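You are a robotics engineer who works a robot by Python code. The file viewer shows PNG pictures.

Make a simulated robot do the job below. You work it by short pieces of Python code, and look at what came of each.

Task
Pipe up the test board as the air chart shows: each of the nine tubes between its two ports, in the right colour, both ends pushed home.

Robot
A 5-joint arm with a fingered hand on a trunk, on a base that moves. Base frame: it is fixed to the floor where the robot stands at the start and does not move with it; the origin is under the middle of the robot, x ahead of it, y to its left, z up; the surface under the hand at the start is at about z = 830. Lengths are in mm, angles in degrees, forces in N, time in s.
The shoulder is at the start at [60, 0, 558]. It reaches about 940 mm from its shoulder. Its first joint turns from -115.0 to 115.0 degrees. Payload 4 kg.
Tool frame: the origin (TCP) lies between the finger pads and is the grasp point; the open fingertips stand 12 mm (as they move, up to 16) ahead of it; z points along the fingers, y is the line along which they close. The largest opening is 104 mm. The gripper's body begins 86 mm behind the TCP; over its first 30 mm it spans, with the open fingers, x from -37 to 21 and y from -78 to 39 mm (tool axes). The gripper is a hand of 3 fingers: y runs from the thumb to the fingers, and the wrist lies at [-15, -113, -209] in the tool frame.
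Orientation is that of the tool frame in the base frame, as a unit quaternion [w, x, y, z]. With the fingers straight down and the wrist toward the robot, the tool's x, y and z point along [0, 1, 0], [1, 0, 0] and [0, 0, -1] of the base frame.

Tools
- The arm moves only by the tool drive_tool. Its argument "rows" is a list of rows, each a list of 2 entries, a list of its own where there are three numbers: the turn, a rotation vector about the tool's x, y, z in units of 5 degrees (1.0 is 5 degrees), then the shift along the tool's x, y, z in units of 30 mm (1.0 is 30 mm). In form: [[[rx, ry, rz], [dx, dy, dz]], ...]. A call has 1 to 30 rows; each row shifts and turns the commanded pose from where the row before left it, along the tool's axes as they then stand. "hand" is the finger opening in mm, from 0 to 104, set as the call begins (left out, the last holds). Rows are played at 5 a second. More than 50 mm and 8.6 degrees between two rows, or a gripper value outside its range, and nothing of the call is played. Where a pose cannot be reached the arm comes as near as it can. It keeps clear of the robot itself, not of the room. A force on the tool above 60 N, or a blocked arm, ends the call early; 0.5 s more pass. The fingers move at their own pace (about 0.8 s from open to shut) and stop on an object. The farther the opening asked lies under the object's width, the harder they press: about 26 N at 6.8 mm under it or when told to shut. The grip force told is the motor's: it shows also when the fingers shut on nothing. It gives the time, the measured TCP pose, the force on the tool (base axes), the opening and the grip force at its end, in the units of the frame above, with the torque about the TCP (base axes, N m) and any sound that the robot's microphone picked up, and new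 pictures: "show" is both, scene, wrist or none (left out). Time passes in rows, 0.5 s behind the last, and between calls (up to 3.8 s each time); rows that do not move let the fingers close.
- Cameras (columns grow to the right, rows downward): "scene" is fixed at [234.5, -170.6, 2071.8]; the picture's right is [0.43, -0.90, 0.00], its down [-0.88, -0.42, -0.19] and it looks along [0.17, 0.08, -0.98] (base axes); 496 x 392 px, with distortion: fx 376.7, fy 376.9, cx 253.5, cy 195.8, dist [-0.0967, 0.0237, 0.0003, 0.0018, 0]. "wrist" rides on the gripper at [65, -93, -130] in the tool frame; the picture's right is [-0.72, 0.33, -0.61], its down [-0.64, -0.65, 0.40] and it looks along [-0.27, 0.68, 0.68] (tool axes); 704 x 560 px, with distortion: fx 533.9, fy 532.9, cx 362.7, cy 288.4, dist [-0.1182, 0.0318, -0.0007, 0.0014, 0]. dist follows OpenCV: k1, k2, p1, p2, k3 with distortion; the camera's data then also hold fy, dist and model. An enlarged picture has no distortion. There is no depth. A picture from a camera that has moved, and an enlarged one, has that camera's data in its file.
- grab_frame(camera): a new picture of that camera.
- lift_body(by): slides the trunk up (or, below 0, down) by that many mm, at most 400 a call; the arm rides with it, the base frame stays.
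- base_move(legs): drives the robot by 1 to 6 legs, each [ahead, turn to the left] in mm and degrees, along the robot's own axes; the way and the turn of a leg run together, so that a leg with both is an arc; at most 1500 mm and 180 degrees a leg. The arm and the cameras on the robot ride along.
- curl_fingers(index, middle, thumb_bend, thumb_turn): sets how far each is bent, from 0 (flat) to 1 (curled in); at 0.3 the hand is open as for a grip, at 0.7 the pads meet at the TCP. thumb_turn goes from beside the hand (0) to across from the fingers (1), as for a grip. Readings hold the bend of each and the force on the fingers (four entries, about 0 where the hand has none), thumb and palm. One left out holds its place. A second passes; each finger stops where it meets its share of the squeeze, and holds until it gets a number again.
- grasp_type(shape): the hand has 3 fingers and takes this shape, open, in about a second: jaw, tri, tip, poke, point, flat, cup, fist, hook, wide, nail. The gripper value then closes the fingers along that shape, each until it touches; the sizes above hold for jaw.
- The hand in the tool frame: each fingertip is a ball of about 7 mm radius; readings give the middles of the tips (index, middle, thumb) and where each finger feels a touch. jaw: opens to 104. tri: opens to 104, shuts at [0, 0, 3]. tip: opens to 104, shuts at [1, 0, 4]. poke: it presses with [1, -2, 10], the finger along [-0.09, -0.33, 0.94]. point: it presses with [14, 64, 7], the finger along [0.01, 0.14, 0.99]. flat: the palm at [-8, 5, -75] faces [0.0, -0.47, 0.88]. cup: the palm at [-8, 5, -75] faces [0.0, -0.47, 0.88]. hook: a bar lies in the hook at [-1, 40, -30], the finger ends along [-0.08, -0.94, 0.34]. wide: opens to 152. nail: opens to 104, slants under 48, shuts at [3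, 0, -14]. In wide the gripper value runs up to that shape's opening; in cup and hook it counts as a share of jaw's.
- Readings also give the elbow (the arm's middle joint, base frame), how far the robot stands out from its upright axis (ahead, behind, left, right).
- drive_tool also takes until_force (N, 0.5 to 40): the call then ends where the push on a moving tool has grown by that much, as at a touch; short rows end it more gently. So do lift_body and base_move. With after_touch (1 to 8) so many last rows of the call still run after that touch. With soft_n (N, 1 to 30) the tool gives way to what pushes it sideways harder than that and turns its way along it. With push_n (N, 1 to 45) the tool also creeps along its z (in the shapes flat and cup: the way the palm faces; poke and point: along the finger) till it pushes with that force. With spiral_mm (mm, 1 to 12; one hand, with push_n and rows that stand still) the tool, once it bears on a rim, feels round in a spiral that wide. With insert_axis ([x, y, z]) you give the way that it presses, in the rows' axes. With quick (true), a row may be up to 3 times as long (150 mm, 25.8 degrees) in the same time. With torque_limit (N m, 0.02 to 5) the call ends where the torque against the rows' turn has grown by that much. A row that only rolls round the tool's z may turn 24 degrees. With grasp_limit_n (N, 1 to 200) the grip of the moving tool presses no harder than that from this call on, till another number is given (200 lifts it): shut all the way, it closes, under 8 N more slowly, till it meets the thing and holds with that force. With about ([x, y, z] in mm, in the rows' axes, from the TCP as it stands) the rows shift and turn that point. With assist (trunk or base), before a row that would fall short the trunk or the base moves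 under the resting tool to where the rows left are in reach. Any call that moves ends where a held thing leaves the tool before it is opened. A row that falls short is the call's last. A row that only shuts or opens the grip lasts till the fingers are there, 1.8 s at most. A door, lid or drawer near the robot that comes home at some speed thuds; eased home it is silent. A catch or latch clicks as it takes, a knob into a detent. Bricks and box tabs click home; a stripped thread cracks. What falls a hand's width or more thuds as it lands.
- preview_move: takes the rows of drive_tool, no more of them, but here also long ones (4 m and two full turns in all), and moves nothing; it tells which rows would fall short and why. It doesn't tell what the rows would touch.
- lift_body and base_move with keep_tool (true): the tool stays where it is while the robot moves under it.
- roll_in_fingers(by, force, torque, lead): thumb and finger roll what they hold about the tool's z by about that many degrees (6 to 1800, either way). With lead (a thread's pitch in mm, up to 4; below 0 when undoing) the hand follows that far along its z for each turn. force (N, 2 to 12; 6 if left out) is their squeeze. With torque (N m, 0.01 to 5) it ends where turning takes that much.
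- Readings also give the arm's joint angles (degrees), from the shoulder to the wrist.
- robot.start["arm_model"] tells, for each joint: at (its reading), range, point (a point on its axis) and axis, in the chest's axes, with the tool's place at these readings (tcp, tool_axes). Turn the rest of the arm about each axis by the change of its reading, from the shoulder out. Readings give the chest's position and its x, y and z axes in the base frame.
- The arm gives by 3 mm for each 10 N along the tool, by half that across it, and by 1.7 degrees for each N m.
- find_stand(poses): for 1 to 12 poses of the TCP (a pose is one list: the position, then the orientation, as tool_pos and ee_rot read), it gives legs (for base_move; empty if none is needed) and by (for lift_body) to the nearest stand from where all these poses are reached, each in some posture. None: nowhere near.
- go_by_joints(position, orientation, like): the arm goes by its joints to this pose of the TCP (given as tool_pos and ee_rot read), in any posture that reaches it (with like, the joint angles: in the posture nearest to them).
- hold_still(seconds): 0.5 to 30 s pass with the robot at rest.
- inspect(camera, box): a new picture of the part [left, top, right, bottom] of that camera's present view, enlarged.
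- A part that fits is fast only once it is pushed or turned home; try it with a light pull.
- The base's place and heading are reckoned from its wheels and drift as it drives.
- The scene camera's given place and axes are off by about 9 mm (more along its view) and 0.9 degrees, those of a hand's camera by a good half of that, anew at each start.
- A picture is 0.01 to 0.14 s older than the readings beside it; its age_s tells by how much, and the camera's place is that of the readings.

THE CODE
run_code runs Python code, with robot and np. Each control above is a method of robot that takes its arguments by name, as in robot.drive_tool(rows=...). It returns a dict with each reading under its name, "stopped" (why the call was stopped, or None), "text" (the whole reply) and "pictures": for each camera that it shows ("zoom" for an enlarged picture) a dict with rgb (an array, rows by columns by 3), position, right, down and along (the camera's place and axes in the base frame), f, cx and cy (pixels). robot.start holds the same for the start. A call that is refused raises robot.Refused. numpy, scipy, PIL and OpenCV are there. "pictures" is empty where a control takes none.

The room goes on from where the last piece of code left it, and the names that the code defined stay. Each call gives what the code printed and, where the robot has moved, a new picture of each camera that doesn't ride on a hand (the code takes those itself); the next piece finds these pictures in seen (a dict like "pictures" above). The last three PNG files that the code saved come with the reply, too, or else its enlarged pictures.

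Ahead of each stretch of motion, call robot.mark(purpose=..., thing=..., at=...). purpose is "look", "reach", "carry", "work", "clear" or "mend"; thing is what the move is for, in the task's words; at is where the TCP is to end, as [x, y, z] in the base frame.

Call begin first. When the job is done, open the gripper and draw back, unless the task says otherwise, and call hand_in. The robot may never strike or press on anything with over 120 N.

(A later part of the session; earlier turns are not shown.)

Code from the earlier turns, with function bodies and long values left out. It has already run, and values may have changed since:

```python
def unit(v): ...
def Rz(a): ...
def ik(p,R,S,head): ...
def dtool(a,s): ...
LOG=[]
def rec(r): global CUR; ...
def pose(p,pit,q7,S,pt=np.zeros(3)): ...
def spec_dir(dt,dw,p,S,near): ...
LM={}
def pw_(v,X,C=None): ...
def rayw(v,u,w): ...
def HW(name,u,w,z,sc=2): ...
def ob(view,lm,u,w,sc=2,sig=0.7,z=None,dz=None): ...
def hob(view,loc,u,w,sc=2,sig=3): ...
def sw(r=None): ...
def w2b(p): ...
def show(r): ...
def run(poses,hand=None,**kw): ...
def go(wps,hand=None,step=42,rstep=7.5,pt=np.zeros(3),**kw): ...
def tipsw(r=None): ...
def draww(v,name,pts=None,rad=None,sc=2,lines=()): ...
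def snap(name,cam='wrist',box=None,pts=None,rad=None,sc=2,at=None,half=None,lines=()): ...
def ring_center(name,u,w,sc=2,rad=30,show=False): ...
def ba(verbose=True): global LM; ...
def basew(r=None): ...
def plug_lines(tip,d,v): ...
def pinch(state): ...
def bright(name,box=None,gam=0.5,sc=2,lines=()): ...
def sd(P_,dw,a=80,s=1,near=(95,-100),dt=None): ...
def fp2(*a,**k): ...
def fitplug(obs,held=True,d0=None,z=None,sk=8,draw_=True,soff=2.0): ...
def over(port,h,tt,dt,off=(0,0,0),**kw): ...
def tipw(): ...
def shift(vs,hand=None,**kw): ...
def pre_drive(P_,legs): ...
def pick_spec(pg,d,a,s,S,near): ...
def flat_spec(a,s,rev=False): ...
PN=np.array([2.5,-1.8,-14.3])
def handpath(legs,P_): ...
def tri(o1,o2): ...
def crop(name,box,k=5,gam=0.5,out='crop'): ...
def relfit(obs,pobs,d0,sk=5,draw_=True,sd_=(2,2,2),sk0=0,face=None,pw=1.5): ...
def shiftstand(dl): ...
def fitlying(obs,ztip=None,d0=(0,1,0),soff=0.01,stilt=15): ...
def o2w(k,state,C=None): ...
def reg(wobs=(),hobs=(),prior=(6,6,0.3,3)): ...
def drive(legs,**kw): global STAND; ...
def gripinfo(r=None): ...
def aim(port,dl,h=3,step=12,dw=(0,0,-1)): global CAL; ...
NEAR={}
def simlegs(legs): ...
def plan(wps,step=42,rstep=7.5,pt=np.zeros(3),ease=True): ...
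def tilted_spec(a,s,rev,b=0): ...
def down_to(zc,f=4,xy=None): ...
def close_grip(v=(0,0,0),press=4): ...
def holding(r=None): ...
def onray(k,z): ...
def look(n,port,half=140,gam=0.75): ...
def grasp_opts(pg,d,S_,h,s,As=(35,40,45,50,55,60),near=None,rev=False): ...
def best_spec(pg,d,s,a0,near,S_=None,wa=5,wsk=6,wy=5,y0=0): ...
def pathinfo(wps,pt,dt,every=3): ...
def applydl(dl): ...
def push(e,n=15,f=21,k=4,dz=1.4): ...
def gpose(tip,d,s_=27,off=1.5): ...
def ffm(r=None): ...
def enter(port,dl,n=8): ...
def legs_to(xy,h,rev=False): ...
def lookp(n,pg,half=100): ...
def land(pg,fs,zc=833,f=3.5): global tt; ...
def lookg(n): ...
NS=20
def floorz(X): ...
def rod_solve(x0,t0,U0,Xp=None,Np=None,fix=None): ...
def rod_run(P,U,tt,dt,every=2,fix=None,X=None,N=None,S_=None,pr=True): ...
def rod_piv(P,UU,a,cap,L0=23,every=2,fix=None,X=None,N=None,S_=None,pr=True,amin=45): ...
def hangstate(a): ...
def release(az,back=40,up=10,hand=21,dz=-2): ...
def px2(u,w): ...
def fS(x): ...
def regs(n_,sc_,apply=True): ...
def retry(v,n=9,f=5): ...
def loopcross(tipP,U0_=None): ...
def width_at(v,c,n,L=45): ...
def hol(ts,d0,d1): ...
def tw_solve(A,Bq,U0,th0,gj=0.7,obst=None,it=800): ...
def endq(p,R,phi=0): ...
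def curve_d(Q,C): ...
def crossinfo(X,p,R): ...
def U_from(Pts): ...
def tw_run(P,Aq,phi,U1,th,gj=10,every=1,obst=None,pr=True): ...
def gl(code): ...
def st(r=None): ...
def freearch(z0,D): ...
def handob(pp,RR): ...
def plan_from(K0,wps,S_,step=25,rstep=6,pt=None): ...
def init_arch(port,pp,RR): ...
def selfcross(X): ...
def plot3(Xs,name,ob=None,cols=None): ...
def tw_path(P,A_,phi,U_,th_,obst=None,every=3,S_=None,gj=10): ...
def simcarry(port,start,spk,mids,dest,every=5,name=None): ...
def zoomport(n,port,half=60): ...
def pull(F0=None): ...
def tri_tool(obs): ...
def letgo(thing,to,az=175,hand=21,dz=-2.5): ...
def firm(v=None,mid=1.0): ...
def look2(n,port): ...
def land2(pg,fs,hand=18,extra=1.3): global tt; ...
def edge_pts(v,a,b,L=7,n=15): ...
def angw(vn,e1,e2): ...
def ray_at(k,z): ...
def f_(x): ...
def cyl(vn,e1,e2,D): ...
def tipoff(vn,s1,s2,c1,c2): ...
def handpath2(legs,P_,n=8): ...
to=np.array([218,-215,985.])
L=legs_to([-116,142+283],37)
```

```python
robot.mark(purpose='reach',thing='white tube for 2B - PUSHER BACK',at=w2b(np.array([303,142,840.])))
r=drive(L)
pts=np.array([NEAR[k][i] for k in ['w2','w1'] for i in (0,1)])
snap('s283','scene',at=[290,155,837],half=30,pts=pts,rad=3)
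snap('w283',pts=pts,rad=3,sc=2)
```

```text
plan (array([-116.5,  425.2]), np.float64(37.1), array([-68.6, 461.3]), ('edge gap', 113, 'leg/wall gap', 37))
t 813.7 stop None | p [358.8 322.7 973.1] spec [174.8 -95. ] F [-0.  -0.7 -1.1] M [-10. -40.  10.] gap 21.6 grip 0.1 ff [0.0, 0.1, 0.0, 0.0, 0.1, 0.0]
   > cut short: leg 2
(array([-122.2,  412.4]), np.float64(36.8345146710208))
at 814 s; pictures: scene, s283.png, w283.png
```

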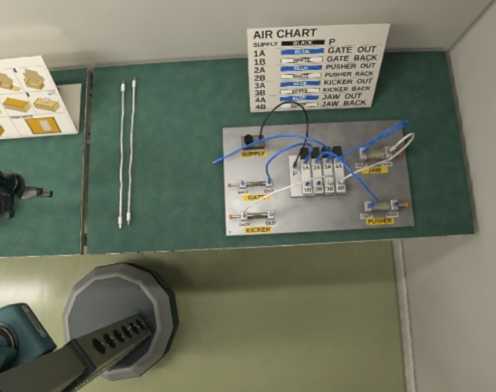

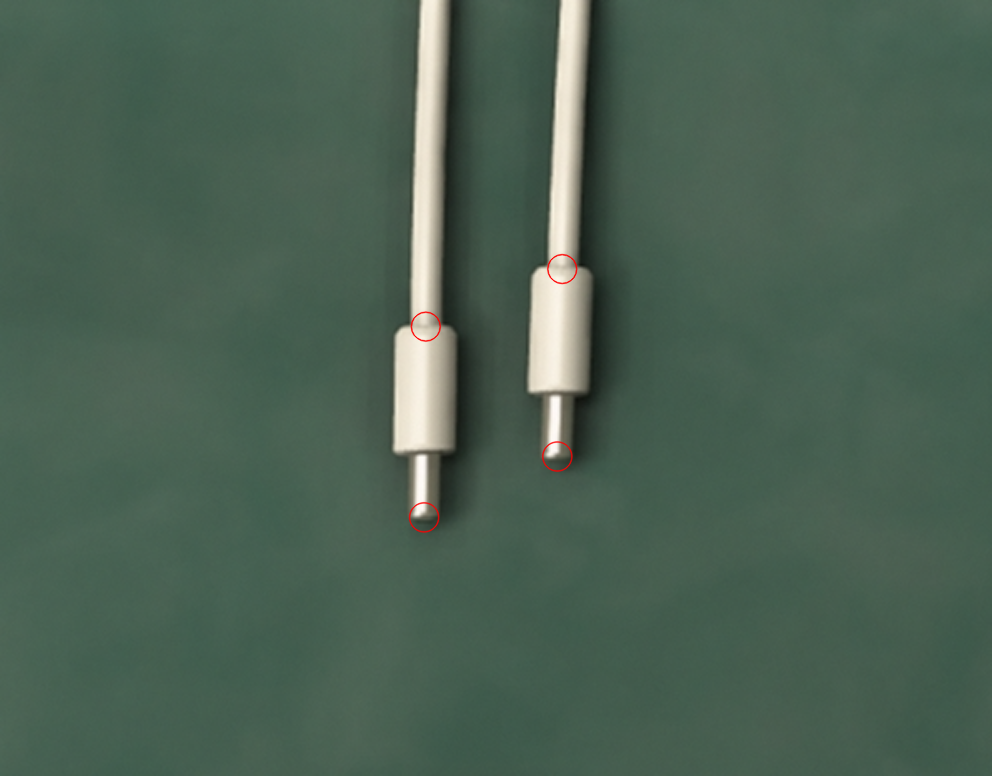

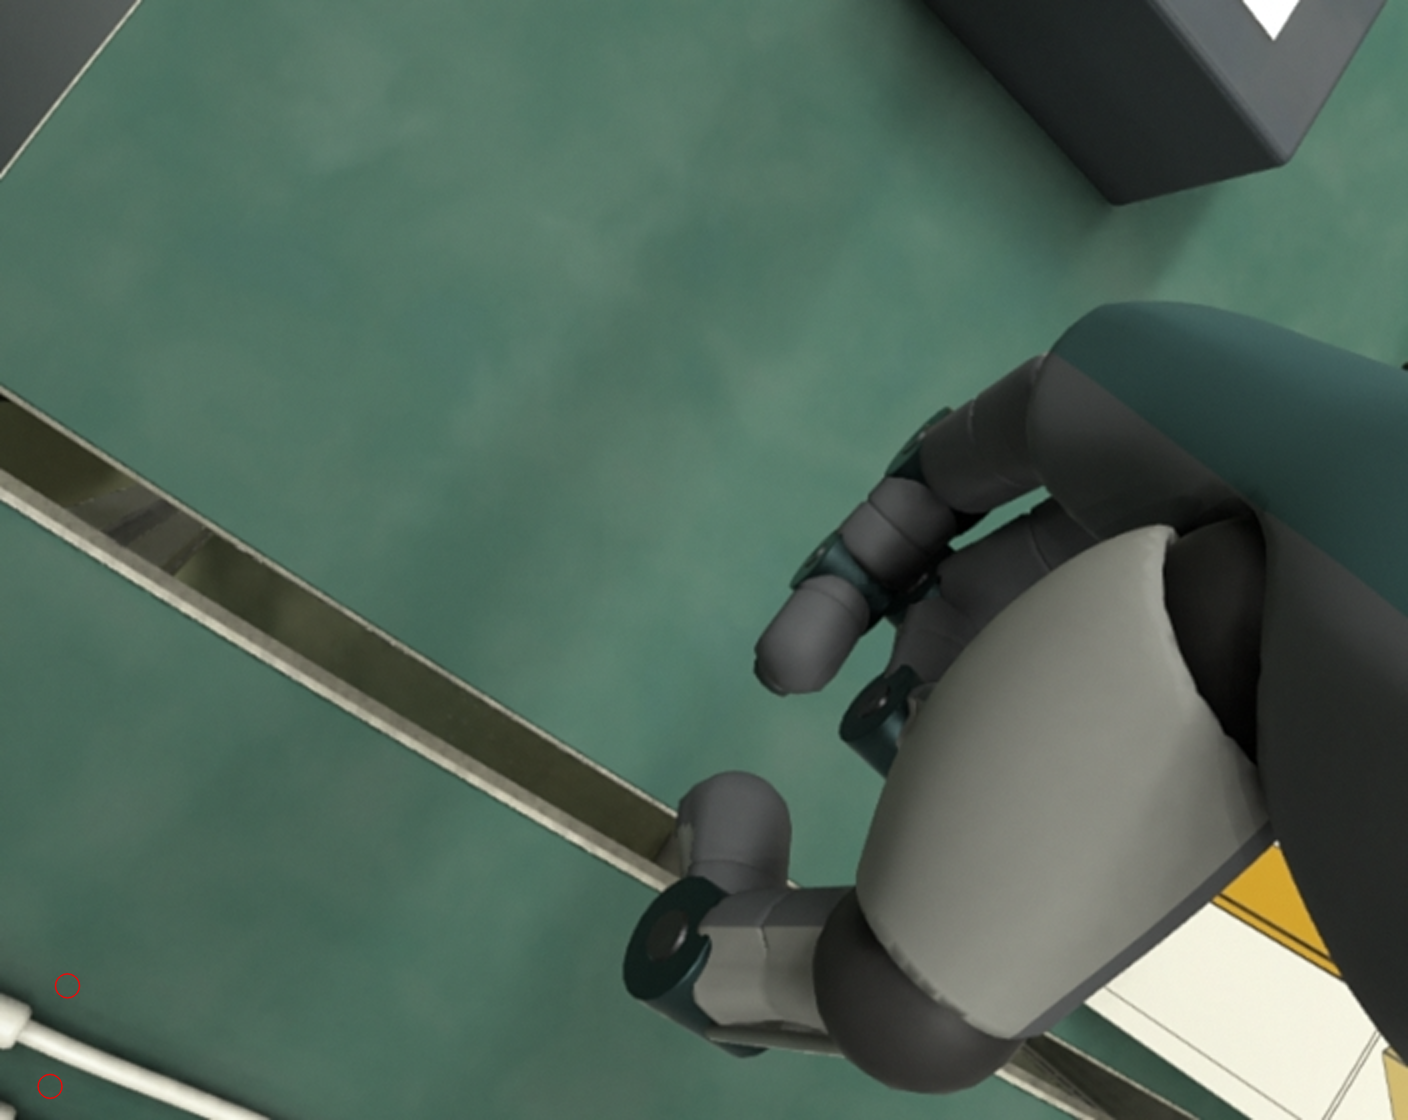

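```python
reg([('w283',NEAR['w1'][1],24,1027,2)],prior=(30,30,0.01,0.5))
S=sw()[2]; print(S,basew())
tip,rear=NEAR['w2']; d=unit(tip-rear); pg=gpose(tip,d,29)+[0,-18,0]; print(np.linalg.norm((pg-S)[:2]))
fs=best_spec(pg,Rz(8)@d,1,50,(233,-122),wy=1.5,y0=0,wa=2)
gs={}
for s_ in LOG:
    if s_.get('finger_gap',0)>25 and s_['fingertips'][1][2]<-20: gs[round(s_['finger_gap'])]=s_['fingertips']
print(sorted(gs.items()))
```

```text
reg: hand moved by [ 3.5 15.6 -0. ] stand [-10.5  11.6   0.1  -1.5] res [ 0. -0.]
[ -70.6  463.9 1129.8] (array([-118.6,  427.9]), np.float64(36.8345291439606))
505.3458015583503
spec [ 232.3 -125.3] a, skew, y tilt [49.8  3.8 -0.1] q [  75.4   93.    19.1  120.2 -125.3] cam [347.3  40.4 970.1] wrist [460.9  40.4 976.1]
[(25, [[1.6, 18.9, -14.0], [-9.2, -3.7, -47.6], [1.9, -20.1, -14.4]]), (26, [[2.1, 19.4, -12.5], [-7.9, -3.5, -47.0], [2.3, -20.9, -15.0]]), (29, [[1.3, 21.2, -13.8], [-9.5, -4.3, -47.3], [2.3, -23.3, -15.6]]), (30, [[1.8, 22.2, -14.2], [-9.5, -4.3, -47.3], [2.3, -23.3, -15.6]]), (35, [[1.5, 25.9, -14.7], [-9.5, -4.2, -46.1], [2.3, -23.3, -15.6]]), (36, [[1.2, 22.0, -13.9], [-8.7, -2.9, -47.6], [1.7, -24.7, -14.1]]), (52, [[-0.4, 32.2, -12.4], [-9.5, -4.3, -47.3], [0.3, -34.9, -11.7]]), (53, [[0.3, 32.7, -10.7], [-9.5, -4.3, -47.3], [0.3, -34.9, -11.7]]), (98, [[-0.3, 57.0, 2.9], [-8.4, -3.8, -46.7], [3.1, -57.2, 1.9]]), (101, [[0.2, 56.5, 3.3], [-9.1, -4.1, -46.7], [0.6, -58.9, 2.0]])]
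at 814 s; pictures: none, as the robot has not moved
```

```python
print([ (j['range']) for j in robot.start['arm_model']['joints']] if 'joints' in robot.start['arm_model'] else robot.start['arm_model'].keys())
hd=sw()[3]
for nm,P_,dd in [('w2',np.array([302,124,834.]),Rz(8)@d),('w1',np.array([292,168,834.]),unit(NEAR['w1'][0]-NEAR['w1'][1]))]:
    for f in [(232,-124),(229,-123),(226,-121),(223,-120),(220,-118)]:
        pp,RR=pose(P_,*f,S,PN); q=RR.T@dd
        print(nm,f,'a %.1f skew %.1f ytilt %.1f'%(np.degrees(np.arctan2(q[0],q[2])),np.degrees(np.arcsin(q[1])),np.degrees(np.arcsin(RR[2,1]))),ik(pp,RR,S,hd)[0])
```

```text
dict_keys(['at', 'range', 'point', 'axis', 'slides', 'tcp', 'tool_axes'])
w2 (232, -124) a 49.3 skew 3.0 ytilt -1.1 [  75.4   92.8   20.2  119.  -124. ]
w2 (229, -123) a 50.8 skew 2.3 ytilt -3.8 [  75.4   86.1   32.2  110.7 -123. ]
w2 (226, -121) a 51.7 skew 0.8 ytilt -7.0 [  75.4   82.    39.1  104.8 -121. ]
w2 (223, -120) a 53.2 skew -0.1 ytilt -9.7 [  75.4   78.5   45.1   99.4 -120. ]
w2 (220, -118) a 54.0 skew -1.8 ytilt -12.7 [  75.4   75.5   50.    94.5 -118. ]
w1 (232, -124) a 49.5 skew 13.2 ytilt -1.1 [  72.    78.3   49.8  103.8 -124. ]
w1 (229, -123) a 51.5 skew 12.5 ytilt -3.8 [  72.    75.6   54.1   99.3 -123. ]
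w1 (226, -121) a 53.0 skew 11.0 ytilt -7.0 [  72.    73.1   57.9   95.  -121. ]
w1 (223, -120) a 54.9 skew 9.9 ytilt -9.7 [  72.    70.6   61.8   90.7 -120. ]
w1 (220, -118) a 56.3 skew 8.1 ytilt -12.7 [  72.    68.3   65.2   86.5 -118. ]
at 814 s; pictures: none, as the robot has not moved
```

```python
fr=(228,-122.5); IX=np.array([0,42,-3.]); p,R,S,hd=sw(); g=p+R@IX; print(g)
tg=np.array([279,153.,868]); wps=[([(g[0]+tg[0])/2-5,(g[1]+tg[1])/2-10,935],205,-110),(tg,*fr)]
pathinfo(wps,IX,dtool(50,1))
r=go(wps,pt=IX,hand=70); print(tipsw(),CUR['fingertips'])
snap('s284','scene',at=[285,140,850],half=30,pts=tipsw()[[0,2]],rad=7); snap('w284',sc=2,pts=pts,rad=3)
```

```text
[368.4 373.  950. ]
pt [338.8 302.3 944.1] spec [ 193. -104.] plug az -164 el -21 y az 91 el -33 cam [ 309.  266. 1137.] wr [ 407.  280. 1193.] J [58. 33. 97. 63.]
pt [304.4 217.5 919.6] spec [ 213. -114.] plug az -170 el -8 y az 97 el -19 cam [ 327.  139. 1100.] wr [ 437.  140. 1128.] J [69. 53. 73. 88.]
pt [279. 153. 868.] spec [ 228. -123.] plug az -173 el -1 y az 97 el -5 cam [ 323.   36. 1021.] wr [ 436.   28. 1031.] J [ 77.  77.  41. 109.]
pt [279. 153. 868.] spec [ 228. -123.] plug az -173 el -1 y az 97 el -5 cam [ 323.   36. 1021.] wr [ 436.   28. 1031.] J [ 77.  77.  41. 109.]
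9 rows
t 816.4 stop None | p [282.5 111.5 869. ] spec [ 227.9 -122.4] F [-0.2 -0.4 -0.2] M [10. 18. 20.] gap 70.4 grip 0.1 ff [0.0, 0.0, 0.0, 0.1, 0.0, 0.0]
   > joints allow a turn about the tool's z of: [0.0, 0.0]
[[275.3 152.5 863. ]
 [318.2 114.1 900.2]
 [285.5  68.9 871.9]] [[0.2, 41.9, 3.3], [-8.4, -4.4, -46.5], [1.2, -42.8, 2.0]]
at 816 s; pictures: scene, s284.png, w284.png
```

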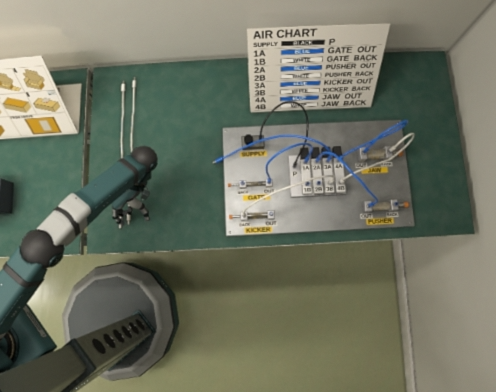

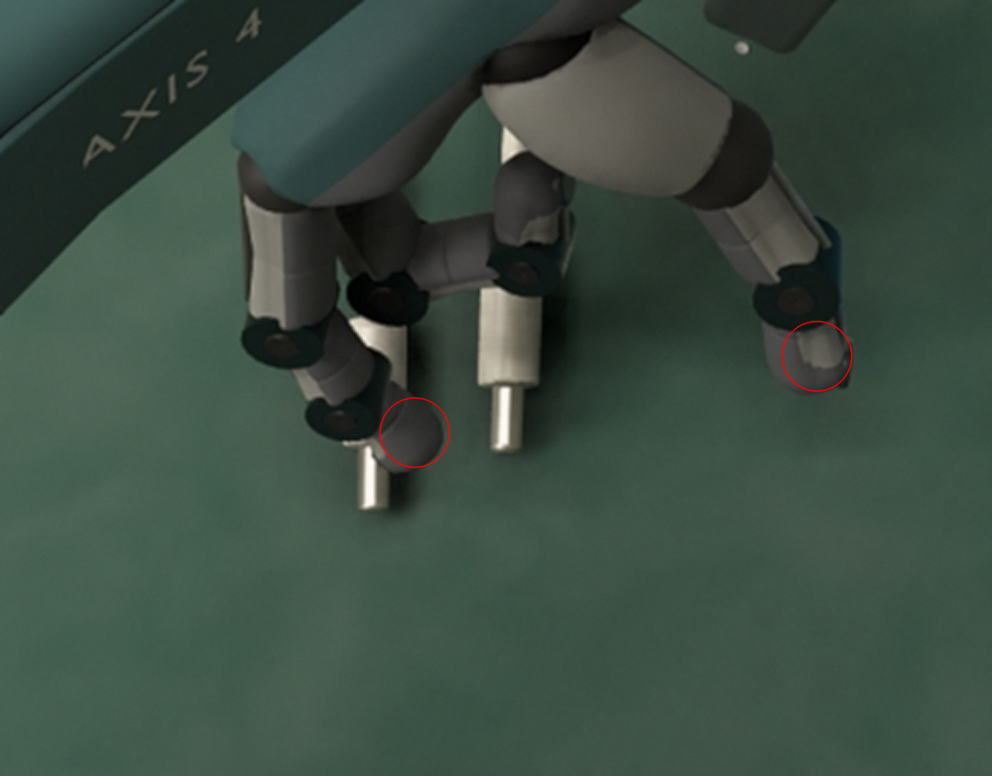

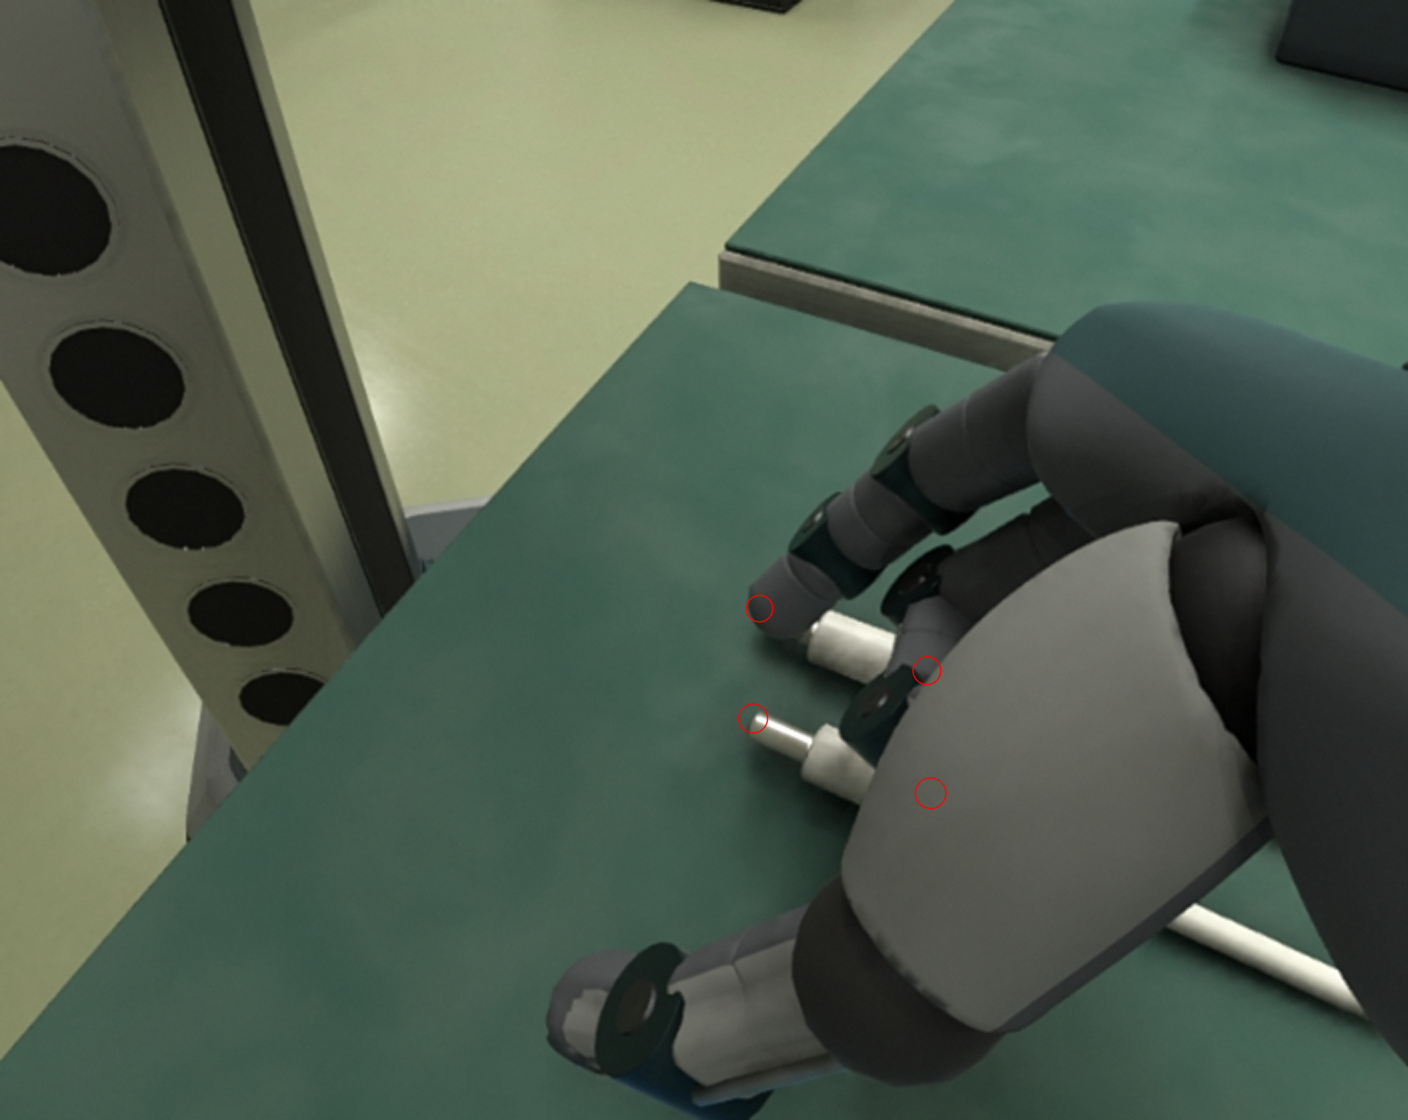

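```python
d1=unit(NEAR['w1'][0]-NEAR['w1'][1])
reg([('w284',tip,757,724,2),('w284',tip-14*d,817,756,2),('w284',NEAR['w1'][0]-14*d1,820,637,2)],[('s284',0,407,437),('s284',2,805,357)])
ix=tipsw()[0]; print(ix,tipsw()[2]); tt=sw()[1].T@(ix-sw()[0])
robot.mark(purpose='work',thing='white tube, part it from its neighbour',at=w2b(sw()[0]+[4,-22,-22]))
t1=np.array([281,153.5,841.5])-ix
r=shift([t1*[0.8,0.8,0.3],t1*[1,1,0.6],t1*[1,1,0.85],t1]+[t1+[0.5*i,-5.2*i,0] for i in range(1,6)],until_force=6); print(tipsw()[0])
snap('s285','scene',at=[295,140,850],half=30,pts=tipsw()[[0,2]],rad=7); snap('w285',sc=1,pts=pts,rad=3)
```

```text
reg: hand moved by [-0.9  1.4  0.8] stand [-12.4  11.8   0.3  -0.7] res [-0.8  0.8 -0.3 -0.6 -0.4  0.2 -0.4  0.   1.   0.8]
[274.3 153.9 863.8] [284.7  70.3 872.7]
t 818.6 stop None | p [288.4  96.8 847.5] spec [ 227.9 -122.5] F [-0.2  0.   0.9] M [63. 11. 20.] gap 70.5 grip 0.1 ff [1.1, 0.0, 0.1, 0.1, 0.0, 0.0]
   > touch: [[-4.2, 39.1, 5.0], -, -]
   > out of reach, approached as far as the arm can: row 8 (row 8: joint 4 at its end (1 is at the shoulder); short by 6.0 mm and 1.0 degrees)
   > joints allow a turn about the tool's z of: [0.0, 0.0]
[281.7 137.8 841.6]
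at 819 s; pictures: scene, s285.png, w285.png
```

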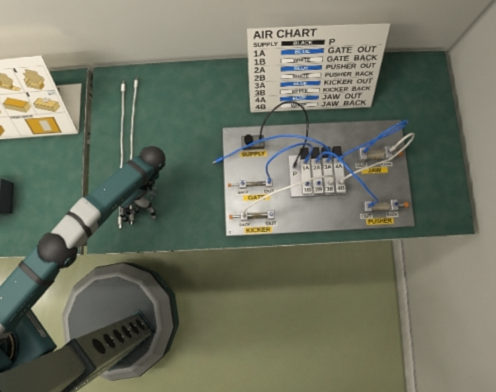

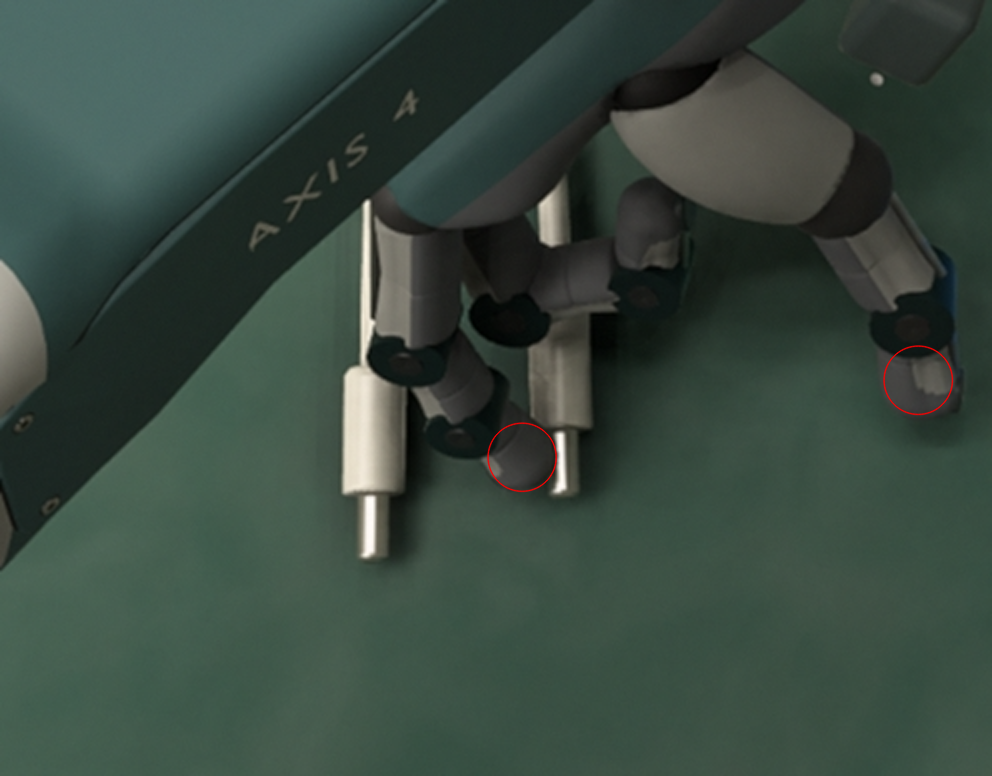

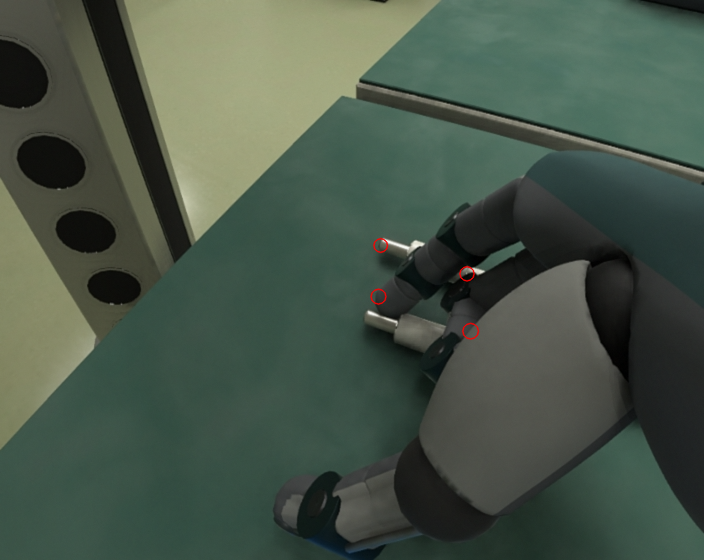

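```python
print(robot.start['arm_model']['range']); print([l for l in CUR['text'].split('\n') if 'angles' in l])
p,R,S,hd=sw(); print(ik(p,R,S,hd)[0])
for P_ in ([302,123,833.],[302,120,833.]):
  for f in [(230,-127),(229,-127),(228,-127),(227,-127),(228,-129),(226,-129)]:
    pp,RR=pose(np.array(P_),*f,S,PN); q=RR.T@(Rz(5)@d)
    print(P_,f,'a %.1f skew %.1f ytilt %.1f'%(np.degrees(np.arctan2(q[0],q[2])),np.degrees(np.arcsin(q[1])),np.degrees(np.arcsin(RR[2,1]))),ik(pp,RR,S,hd)[0])
```

```text
[[-112.0, 112.0], [-18.0, 155.0], [0.0, 0.0], [2.0, 147.0], [0.0, 0.0], [-115.0, 115.0], [-172.0, 172.0]]
['joint angles: [78.4, 87.0, 0.0, 25.4, 0.0, 115.5, -122.6]']
[  78.3   88.2   23.1  116.7 -122.5]
[302, 123, 833.0] (230, -127) a 52.4 skew 7.8 ytilt -1.1 [  75.6   88.4   27.9  113.6 -127. ]
[302, 123, 833.0] (229, -127) a 53.2 skew 7.8 ytilt -1.8 [  75.6   86.5   31.4  111.1 -127. ]
[302, 123, 833.0] (228, -127) a 53.9 skew 7.8 ytilt -2.6 [  75.6   84.8   34.3  108.9 -127. ]
[302, 123, 833.0] (227, -127) a 54.6 skew 7.7 ytilt -3.4 [  75.6   83.3   36.9  106.8 -127. ]
[302, 123, 833.0] (228, -129) a 55.0 skew 9.0 ytilt -1.7 [  75.6   84.4   35.1  108.6 -129. ]
[302, 123, 833.0] (226, -129) a 56.5 skew 9.0 ytilt -3.2 [  75.6   81.5   39.9  104.6 -129. ]
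[302, 120, 833.0] (230, -127) a 52.4 skew 7.5 ytilt -1.1 [  75.9   89.7   25.3  114.9 -127. ]
[302, 120, 833.0] (229, -127) a 53.2 skew 7.5 ytilt -1.8 [  75.9   87.5   29.3  112.2 -127. ]
[302, 120, 833.0] (228, -127) a 53.9 skew 7.5 ytilt -2.6 [  75.9   85.7   32.5  109.8 -127. ]
[302, 120, 833.0] (227, -127) a 54.6 skew 7.5 ytilt -3.4 [  75.9   84.1   35.3  107.6 -127. ]
[302, 120, 833.0] (228, -129) a 55.0 skew 8.8 ytilt -1.7 [  75.9   85.2   33.3  109.4 -129. ]
[302, 120, 833.0] (226, -129) a 56.4 skew 8.7 ytilt -3.2 [  75.9   82.2   38.5  105.3 -129. ]
at 819 s; pictures: none, as the robot has not moved
```

```python
ix=tipsw()[0]; tt=R.T@(ix-p)
r=run([pose(ix+[0.2,-2.5,0],226.3,-123,S,tt),pose(ix+[0.5,-5.5,0],225,-123.5,S,tt),pose(ix+[0.6,-7.5,0],224.5,-124,S,tt),pose(ix+[0.6,-7,6],224.5,-124,S,tt),pose(ix+[3,-3,19],225,-125,S,tt)]); print(tipsw()[0])
robot.mark(purpose='reach',thing='white tube for 2B - PUSHER BACK',at=w2b(np.array([296,122,826.])))
fs=(228.5,-128.5); g=sw()[0]+sw()[1]@PN; pg=np.array([303,122,838.5]); print(g)
r=go([(pg+[0,-1,30],*fs)],pt=PN,step=8,hand=17.5)
snap('s286','scene',at=[295,130,850],half=28,pts=tipsw()[[0,2]],rad=7); snap('w286',at=pg+[0,0,14],half=110,sc=None); bright('w286',sc=1,gam=0.8)
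```

```text
t 821.0 stop None | p [291.3  94.7 867.3] spec [ 224.5 -124.8] F [-0.5 -0.2  0.6] M [  9.  -5. -10.] gap 70.4 grip 0.2 ff [0.1, 0.1, 0.0, 0.0, 0.1, 0.0]
   > joints allow a turn about the tool's z of: [0.0, 0.0]
[284.  135.5 860.2]
[297.6  95.1 880.6]
t 822.4 stop None | p [296.4 122.5 854.8] spec [ 228.6 -128.8] F [ 0.  -1.   0.3] M [ 18. -10.  10.] gap 18.0 grip 0.1 ff [0.1, 0.1, 0.0, 0.0, 0.1, 0.0]
   > joints allow a turn about the tool's z of: [0.0, 0.0]
at 822 s; pictures: scene, s286.png, w286b.png
```

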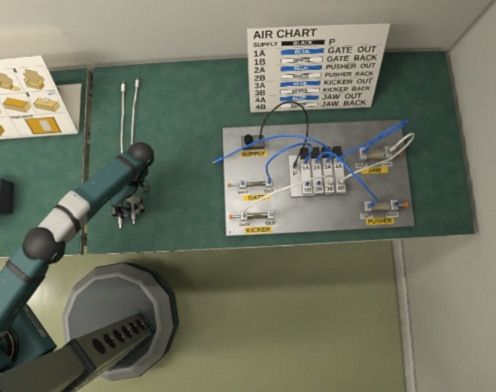

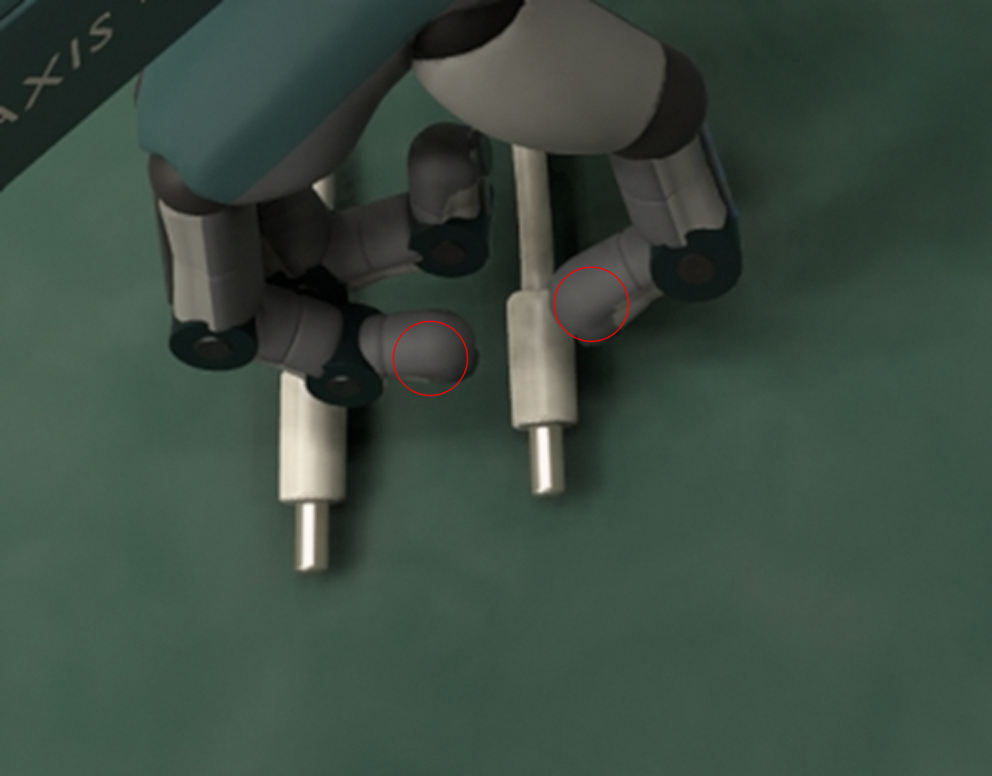

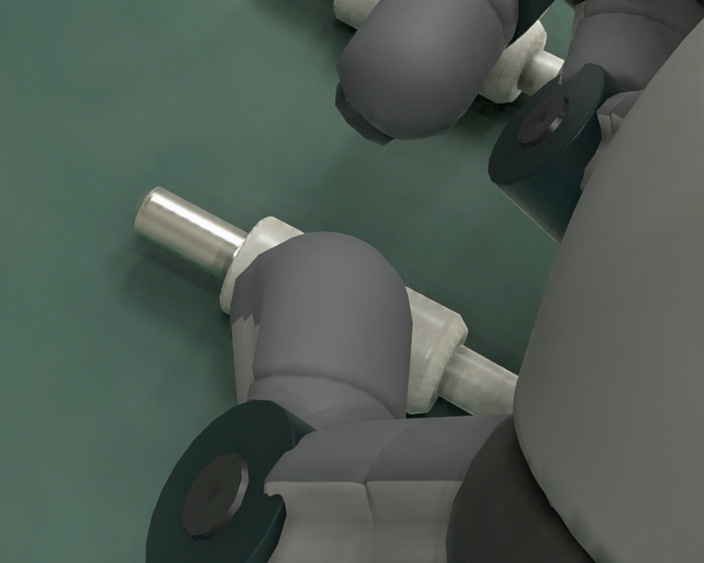

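```python
tip=HW('s286',547,492,837); rear=HW('s286',537,291,837); d=unit(tip-rear); print(tip,rear,np.degrees(np.arctan2(d[1],d[0])))
reg([('w286',tip,146,208,1),('w286',rear,442,364,1)],[('s286',0,437,347),('s286',2,590,306)])
pg=gpose(tip,d,29)+[0,-3.3,0]; print(pg,tipsw()[[0,2]])
r=land2(pg,fs,hand=None); lookp(287,pg,half=90)
```

```text
[275.7 124.5 837. ] [314.9 126.7 837. ] -176.85625003541733
reg: hand moved by [ 1.  -0.2 -0.9] stand [-10.7  12.4   0.1  -1.5] res [-0.1 -0.2  0.7 -0.  -1.5  2.   1.2 -2.3]
[304.7 122.8 838.5] [[299.6 136.8 866.9]
 [308.1 106.  868.2]]
t 823.3 stop None | p [298.2 122.3 833.5] spec [ 228.6 -128.7] F [-0.3  0.9  0. ] M [ 0.  0. 30.] gap 17.6 grip 0.1 ff [0.0, 0.0, 0.0, 0.0, 0.0, 0.0]
   > joints allow a turn about the tool's z of: [0.0, 0.0]
t 824.9 stop stopped in row 5: the force on the tool changed by as much as was asked; the commanded pose now lies on the row's line, as far along as the tool got | p [297.9 121.7 824.1] spec [ 228.6 -128.8] F [0.5 0.2 2.9] M [ 26. -37.   0.] gap 17.7 grip 0.0 ff [2.0, 0.0, 0.0, 0.0, 0.0, 0.0]
   > touch: [[-3.2, 19.2, -7.5], -, -]
   > joints allow a turn about the tool's z of: [0.0, 0.0]
   > stopped in row 5: the force on the tool changed by as much as was asked; the commanded pose now lies on the row's line, as far along as the tool got
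[[300.7 138.2 836.5]
 [309.  107.4 837.9]] [304.4 121.7 837.2]
at 825 s; pictures: scene, w287b.png, s287.png
```

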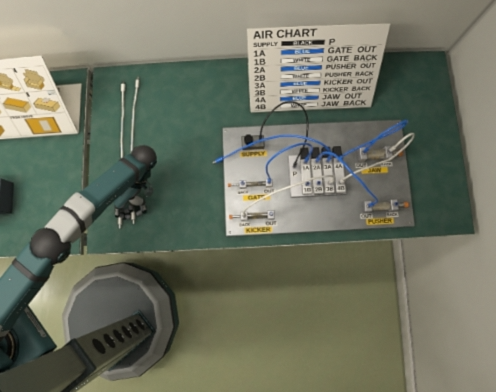

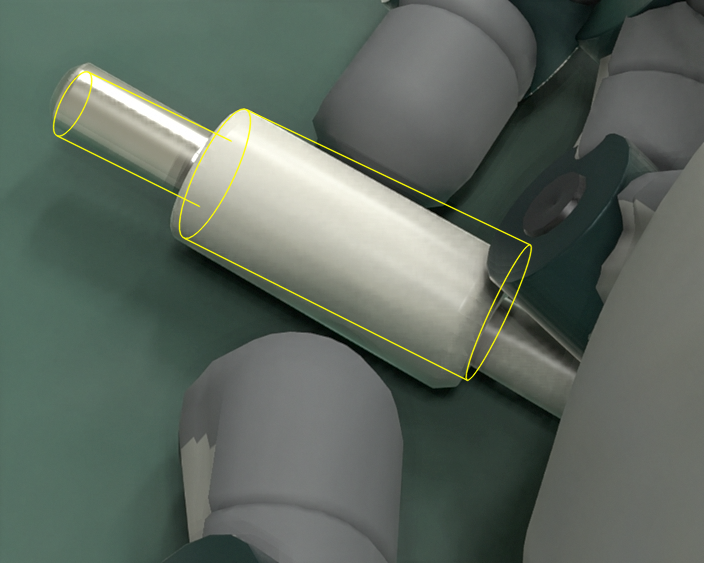

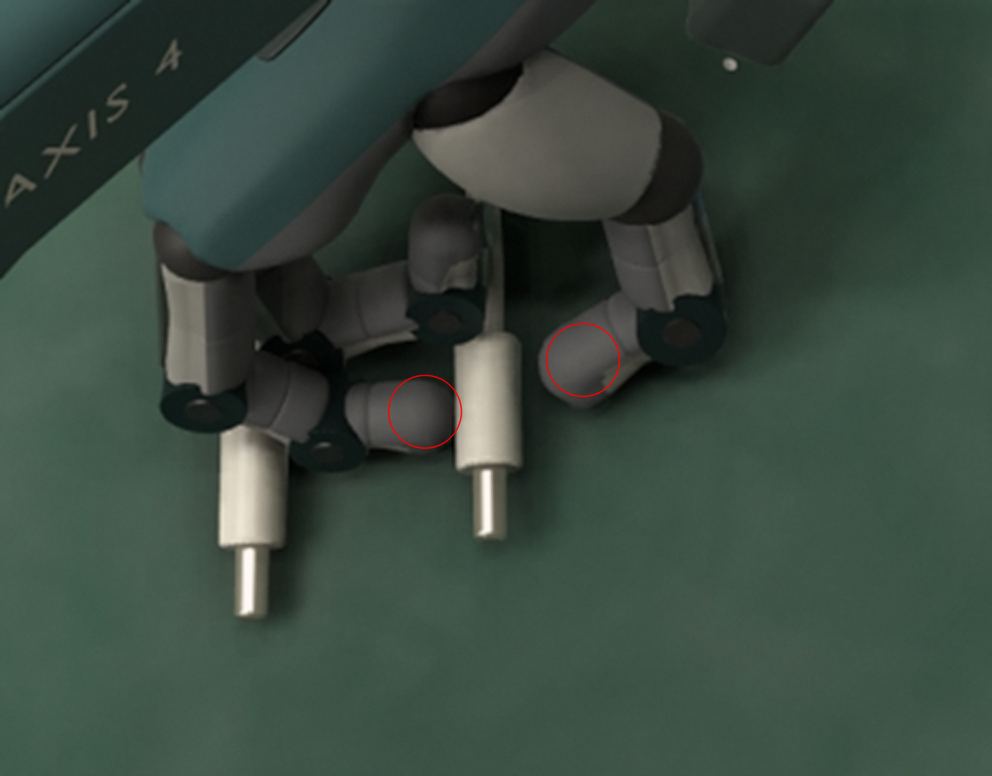

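```python
r=shift([[-0.3,0.7,-0.7],[-0.6,1.3,-1.3],[-0.6,1.3,-1.3]],hand=9); gripinfo()
r=firm(); lookg(288)
```

```text
t 826.0 stop None | p [297.2 124.  823.3] spec [ 228.6 -128.6] F [-0.1  0.2  1.7] M [ 13. -18.   0.] gap 9.7 grip 6.3 ff [8.5, 0.0, 0.0, 0.0, 7.1, 0.0]
   > touch: [[4.1, 7.6, -13.3], -, [1.8, -4.8, -14.6]]
   > joints allow a turn about the tool's z of: [0.0, 0.0]
826.0 gap 9.7 grip 6.3 ff 8.5 7.1 balls 22.3 touch-centre [-0.6  1.2  2. ]
826.7 gap 8.4 grip 20.8 ff 15.4 15.0 balls 23.2 touch-centre [2.3 0.  5.1]
827.2 gap 7.2 grip 25.8 ff 23.6 22.1 balls 20.2 touch-centre [-0.6  0.8  2.7]
828.2 gap 5.0 grip 23.0 ff 23.5 21.8 balls 20.8 touch-centre [0.1 0.3 2. ]
at 828 s; pictures: scene, w288b.png, s288.png
```

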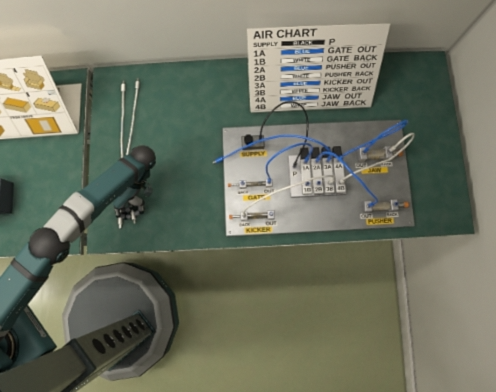

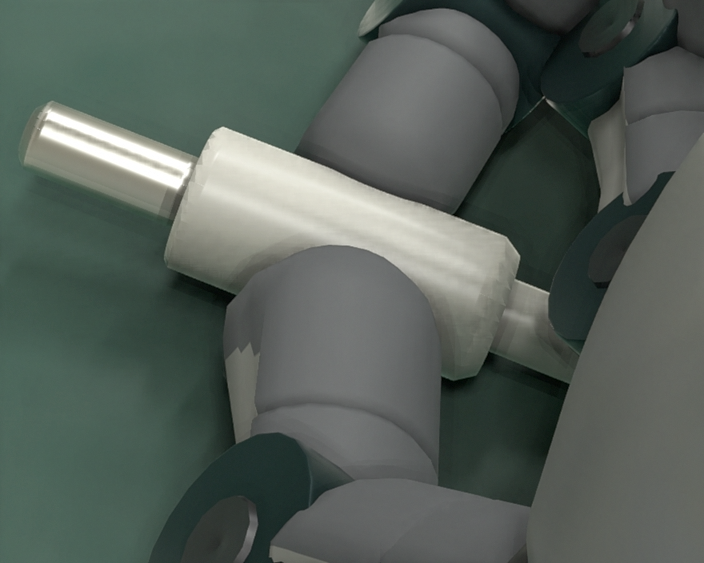

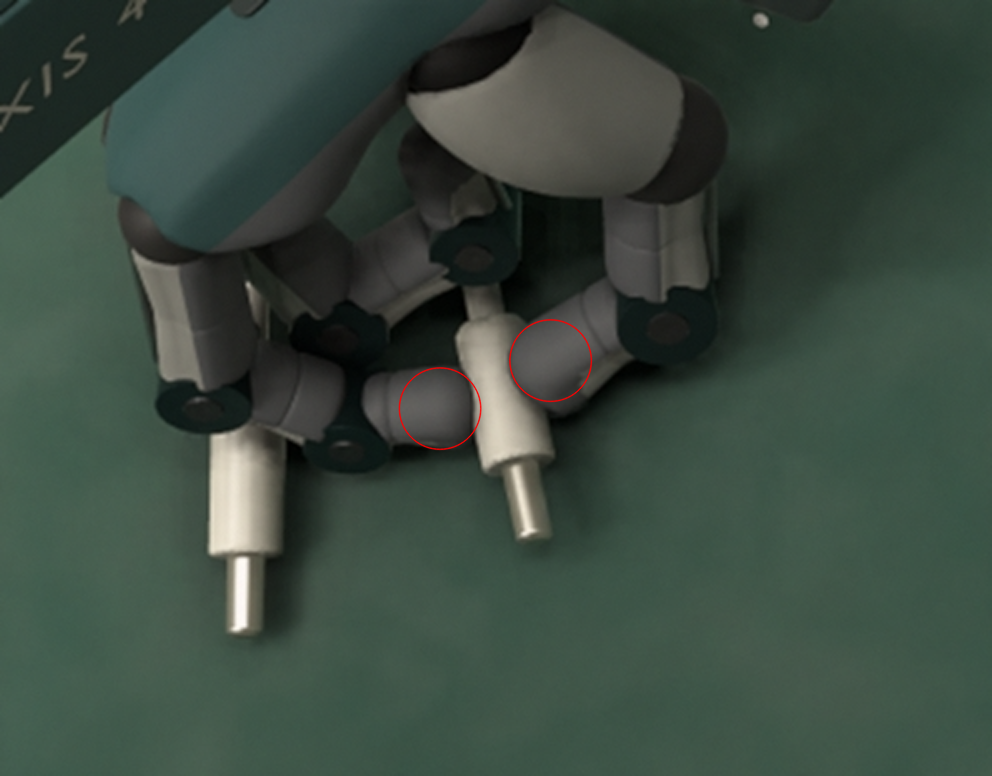

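```python
p,R,S,hd=sw(); dt=dtool(55,1); tt=pinch(CUR)+28*dt; tip=tipw(); Y=125.; print(tip)
wps=[(tip+[0,0,40],223,-133),([287,Y-38,930],180,-151),([340,Y-80,1040],135,-167),([395,Y-95,1200],122,-169),([420,Y-35,1330],122,-169),([412,185,1385],124,-169)]
pathinfo(wps,tt,dt,every=5)
L=legs_to([-262,-645],77,True); print(L,simlegs(L))
pp,RR=plan(wps,pt=tt)[-1]; g=pp+RR@PN; print('pinch path',np.round(handpath2(L,g,10)).tolist())
t0=-RR@dtool(76,1); X_=rod_solve(g+17*t0,t0,np.array([unit(t0*(1-f)+np.array([0,0,-1.])*f+1e-3) for f in np.clip(np.linspace(0.1,2.5,NS+1),0,1)]))[1]
print('hanging end',np.round(handpath2(L,X_[-1],5)).tolist())
SR=np.array([-240,-586,1129.]); dtp=dtool(71,1)
v=spec_dir(dtp,(0,0,-1),LM['PB']+[0,0,51],SR,(105,-77)); print(v)
K0=([290,-470,1345],116,-167)
P2=plan_from(K0,[([285,-485,1250],109,-158),([268,-555,1165],103,-140),([250,-665,1050],103,-106),([266,-730,972],104,-83),(LM['PB']+[0,0,51],v[0],v[1])],SR,step=34,rstep=6.5,pt=PN)
PO_t=np.array([[291,-646,z] for z in range(890,990,10)]+[[296,-646,1005],[308,-638,1030],[325,-618,1052],[350,-590,1065]])
for pp,RR in P2[::2]+[P2[-1]]:
    H=handob(pp,RR); print(np.round(pp+RR@PN),np.round(ik(pp,RR,SR,77)[0]),'gap to PO tube %.0f'%(np.linalg.norm(H[:,None,:3]-PO_t,axis=2)-H[:,3:]-3).min())
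```

```text
[275.  121.5 835.7]
pt [279.6 105.8 909.8] spec [ 199. -144.] plug az -151 el -22 y az 110 el -21 cam [ 281.   68. 1075.] wr [ 370.  102. 1137.] J [76. 47. 83. 69.]
pt [298.9  72.5 958. ] spec [ 164. -157.] plug az -123 el -26 y az 109 el -52 cam [ 225.   91. 1109.] wr [ 269.  167. 1181.] J [ 78.  26. 111.  26.]
pt [ 354.4   39.4 1076. ] spec [ 130. -168.] plug az -103 el -10 y az 63 el -80 cam [ 226.   99. 1169.] wr [ 233.  205. 1208.] J [ 77.  17. 121.  -7.]
pt [ 412.1   51.  1272.7] spec [ 122. -169.] plug az -97 el -5 y az 22 el -80 cam [ 271.  107. 1347.] wr [ 265.  217. 1375.] J [ 73.   6. 104.  12.]
pt [ 412.  185. 1385.] spec [ 124. -169.] plug az -86 el -6 y az 43 el -81 cam [ 265.  212. 1464.] wr [ 239.  319. 1495.] J [ 62.  -8. 101.  32.]
pt [ 412.  185. 1385.] spec [ 124. -169.] plug az -86 el -6 y az 43 el -81 cam [ 265.  212. 1464.] wr [ 239.  319. 1495.] J [ 62.  -8. 101.  32.]
25 rows
[[-571.1, 70.5], [-571.1, -30.4]] (array([-261.7, -645. ]), np.float64(77.0), array([-248.2, -586.5]), ('edge gap', 127, 'leg/wall gap', 51))
pinch path [[350.0, 282.0, 1390.0], [273.0, 329.0, 1390.0], [186.0, 351.0, 1390.0], [96.0, 345.0, 1390.0], [183.0, 152.0, 1390.0], [243.0, -50.0, 1390.0], [276.0, -259.0, 1390.0], [281.0, -470.0, 1390.0]]
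hanging end [[405.0, 401.0, 970.0], [349.0, 435.0, 970.0], [289.0, 459.0, 970.0], [226.0, 474.0, 970.0], [162.0, 480.0, 970.0], [97.0, 475.0, 970.0], [34.0, 461.0, 970.0], [-26.0, 436.0, 970.0], [26.0, 350.0, 970.0], [73.0, 259.0, 970.0], [114.0, 166.0, 970.0], [149.0, 70.0, 970.0], [177.0, -27.0, 970.0], [199.0, -127.0, 970.0], [214.0, -227.0, 970.0], [222.0, -329.0, 970.0]]
(np.float64(105.07056369550841), np.float64(-78.29263479381221), np.float64(5.274519297780935e-11))
[ 290. -470. 1345.] [  62.  -10.  114.   12. -167.] gap to PO tube 269
[ 287. -478. 1279.] [  63.   -8.  125.   -6. -162.] gap to PO tube 214
[ 281. -499. 1223.] [  64.   -4.  134.  -23. -154.] gap to PO tube 167
[ 270. -546. 1175.] [  69.    1.  141.  -38. -142.] gap to PO tube 122
[ 261. -587. 1131.] [  73.    6.  144.  -47. -131.] gap to PO tube 89
[ 253. -627. 1090.] [  78.   12.  145.  -54. -118.] gap to PO tube 63
[ 250. -666. 1049.] [  83.   19.  145.  -61. -106.] gap to PO tube 43
[ 255. -708. 1009.] [ 88.  27. 141. -65. -92.] gap to PO tube 29
[ 270. -731.  964.] [ 90.  35. 136. -67. -82.] gap to PO tube 19
[ 291. -733.  938.] [ 90.  41. 130. -66. -78.] gap to PO tube 2
at 828 s; pictures: none, as the robot has not moved
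```

```python
robot.mark(purpose='carry',thing='white tube to PUSHER BACK',at=w2b(LM['PB']+[10,-5,40]))
wps=[(tip+[0,0,40],223,-133),([287,Y-38,930],180,-151),([340,Y-80,1040],135,-167),([395,Y-95,1200],122,-169),([422,Y-25,1330],122,-169),([436,232,1385],124,-169)]
r=go(wps,pt=tt); gripinfo()
L=legs_to([-272,-672],73,True); print(L,simlegs(L)); g=sw()[0]+sw()[1]@PN
print('pinch path',np.round(handpath2(L,g,10)).tolist()); UU,X,N=hangstate(76); print('hanging end',np.round(handpath2(L,X[-1],5)).tolist())
snap('w289',sc=None); bright('w289',sc=1,gam=0.8)
```

```text
t 834.5 stop None | p [ 447.5  256.1 1385. ] spec [ 124.2 -169. ] F [0.2 0.4 0.1] M [-26.  14. -10.] gap 4.5 grip 21.4 ff [22.4, 0.0, 0.1, 0.0, 20.3, 0.0]
   > touch: [[1.9, 6.3, -12.2], -, [2.9, -4.8, -11.6]]
   > joints allow a turn about the tool's z of: [0.0, 0.0]
834.5 gap 4.5 grip 21.4 ff 22.4 20.3 balls 21.2 touch-centre [-0.6  0.8  3.3]
[[-586.3, 71.9], [-586.3, -35.8]] (array([-271.7, -672.1]), np.float64(73.0), array([-254.1, -614.7]), ('edge gap', 127, 'leg/wall gap', 38))
pinch path [[357.0, 334.0, 1386.0], [261.0, 381.0, 1386.0], [156.0, 395.0, 1386.0], [51.0, 377.0, 1386.0], [157.0, 178.0, 1386.0], [230.0, -35.0, 1386.0], [270.0, -258.0, 1386.0], [274.0, -483.0, 1386.0]]
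hanging end [[406.0, 453.0, 966.0], [341.0, 486.0, 966.0], [271.0, 509.0, 966.0], [199.0, 520.0, 966.0], [126.0, 520.0, 966.0], [54.0, 509.0, 966.0], [-16.0, 487.0, 966.0], [-81.0, 454.0, 966.0], [-18.0, 366.0, 966.0], [38.0, 274.0, 966.0], [87.0, 178.0, 966.0], [128.0, 78.0, 966.0], [161.0, -25.0, 966.0], [186.0, -130.0, 966.0], [203.0, -236.0, 966.0], [211.0, -344.0, 966.0]]
at 835 s; pictures: scene, w289b.png
```

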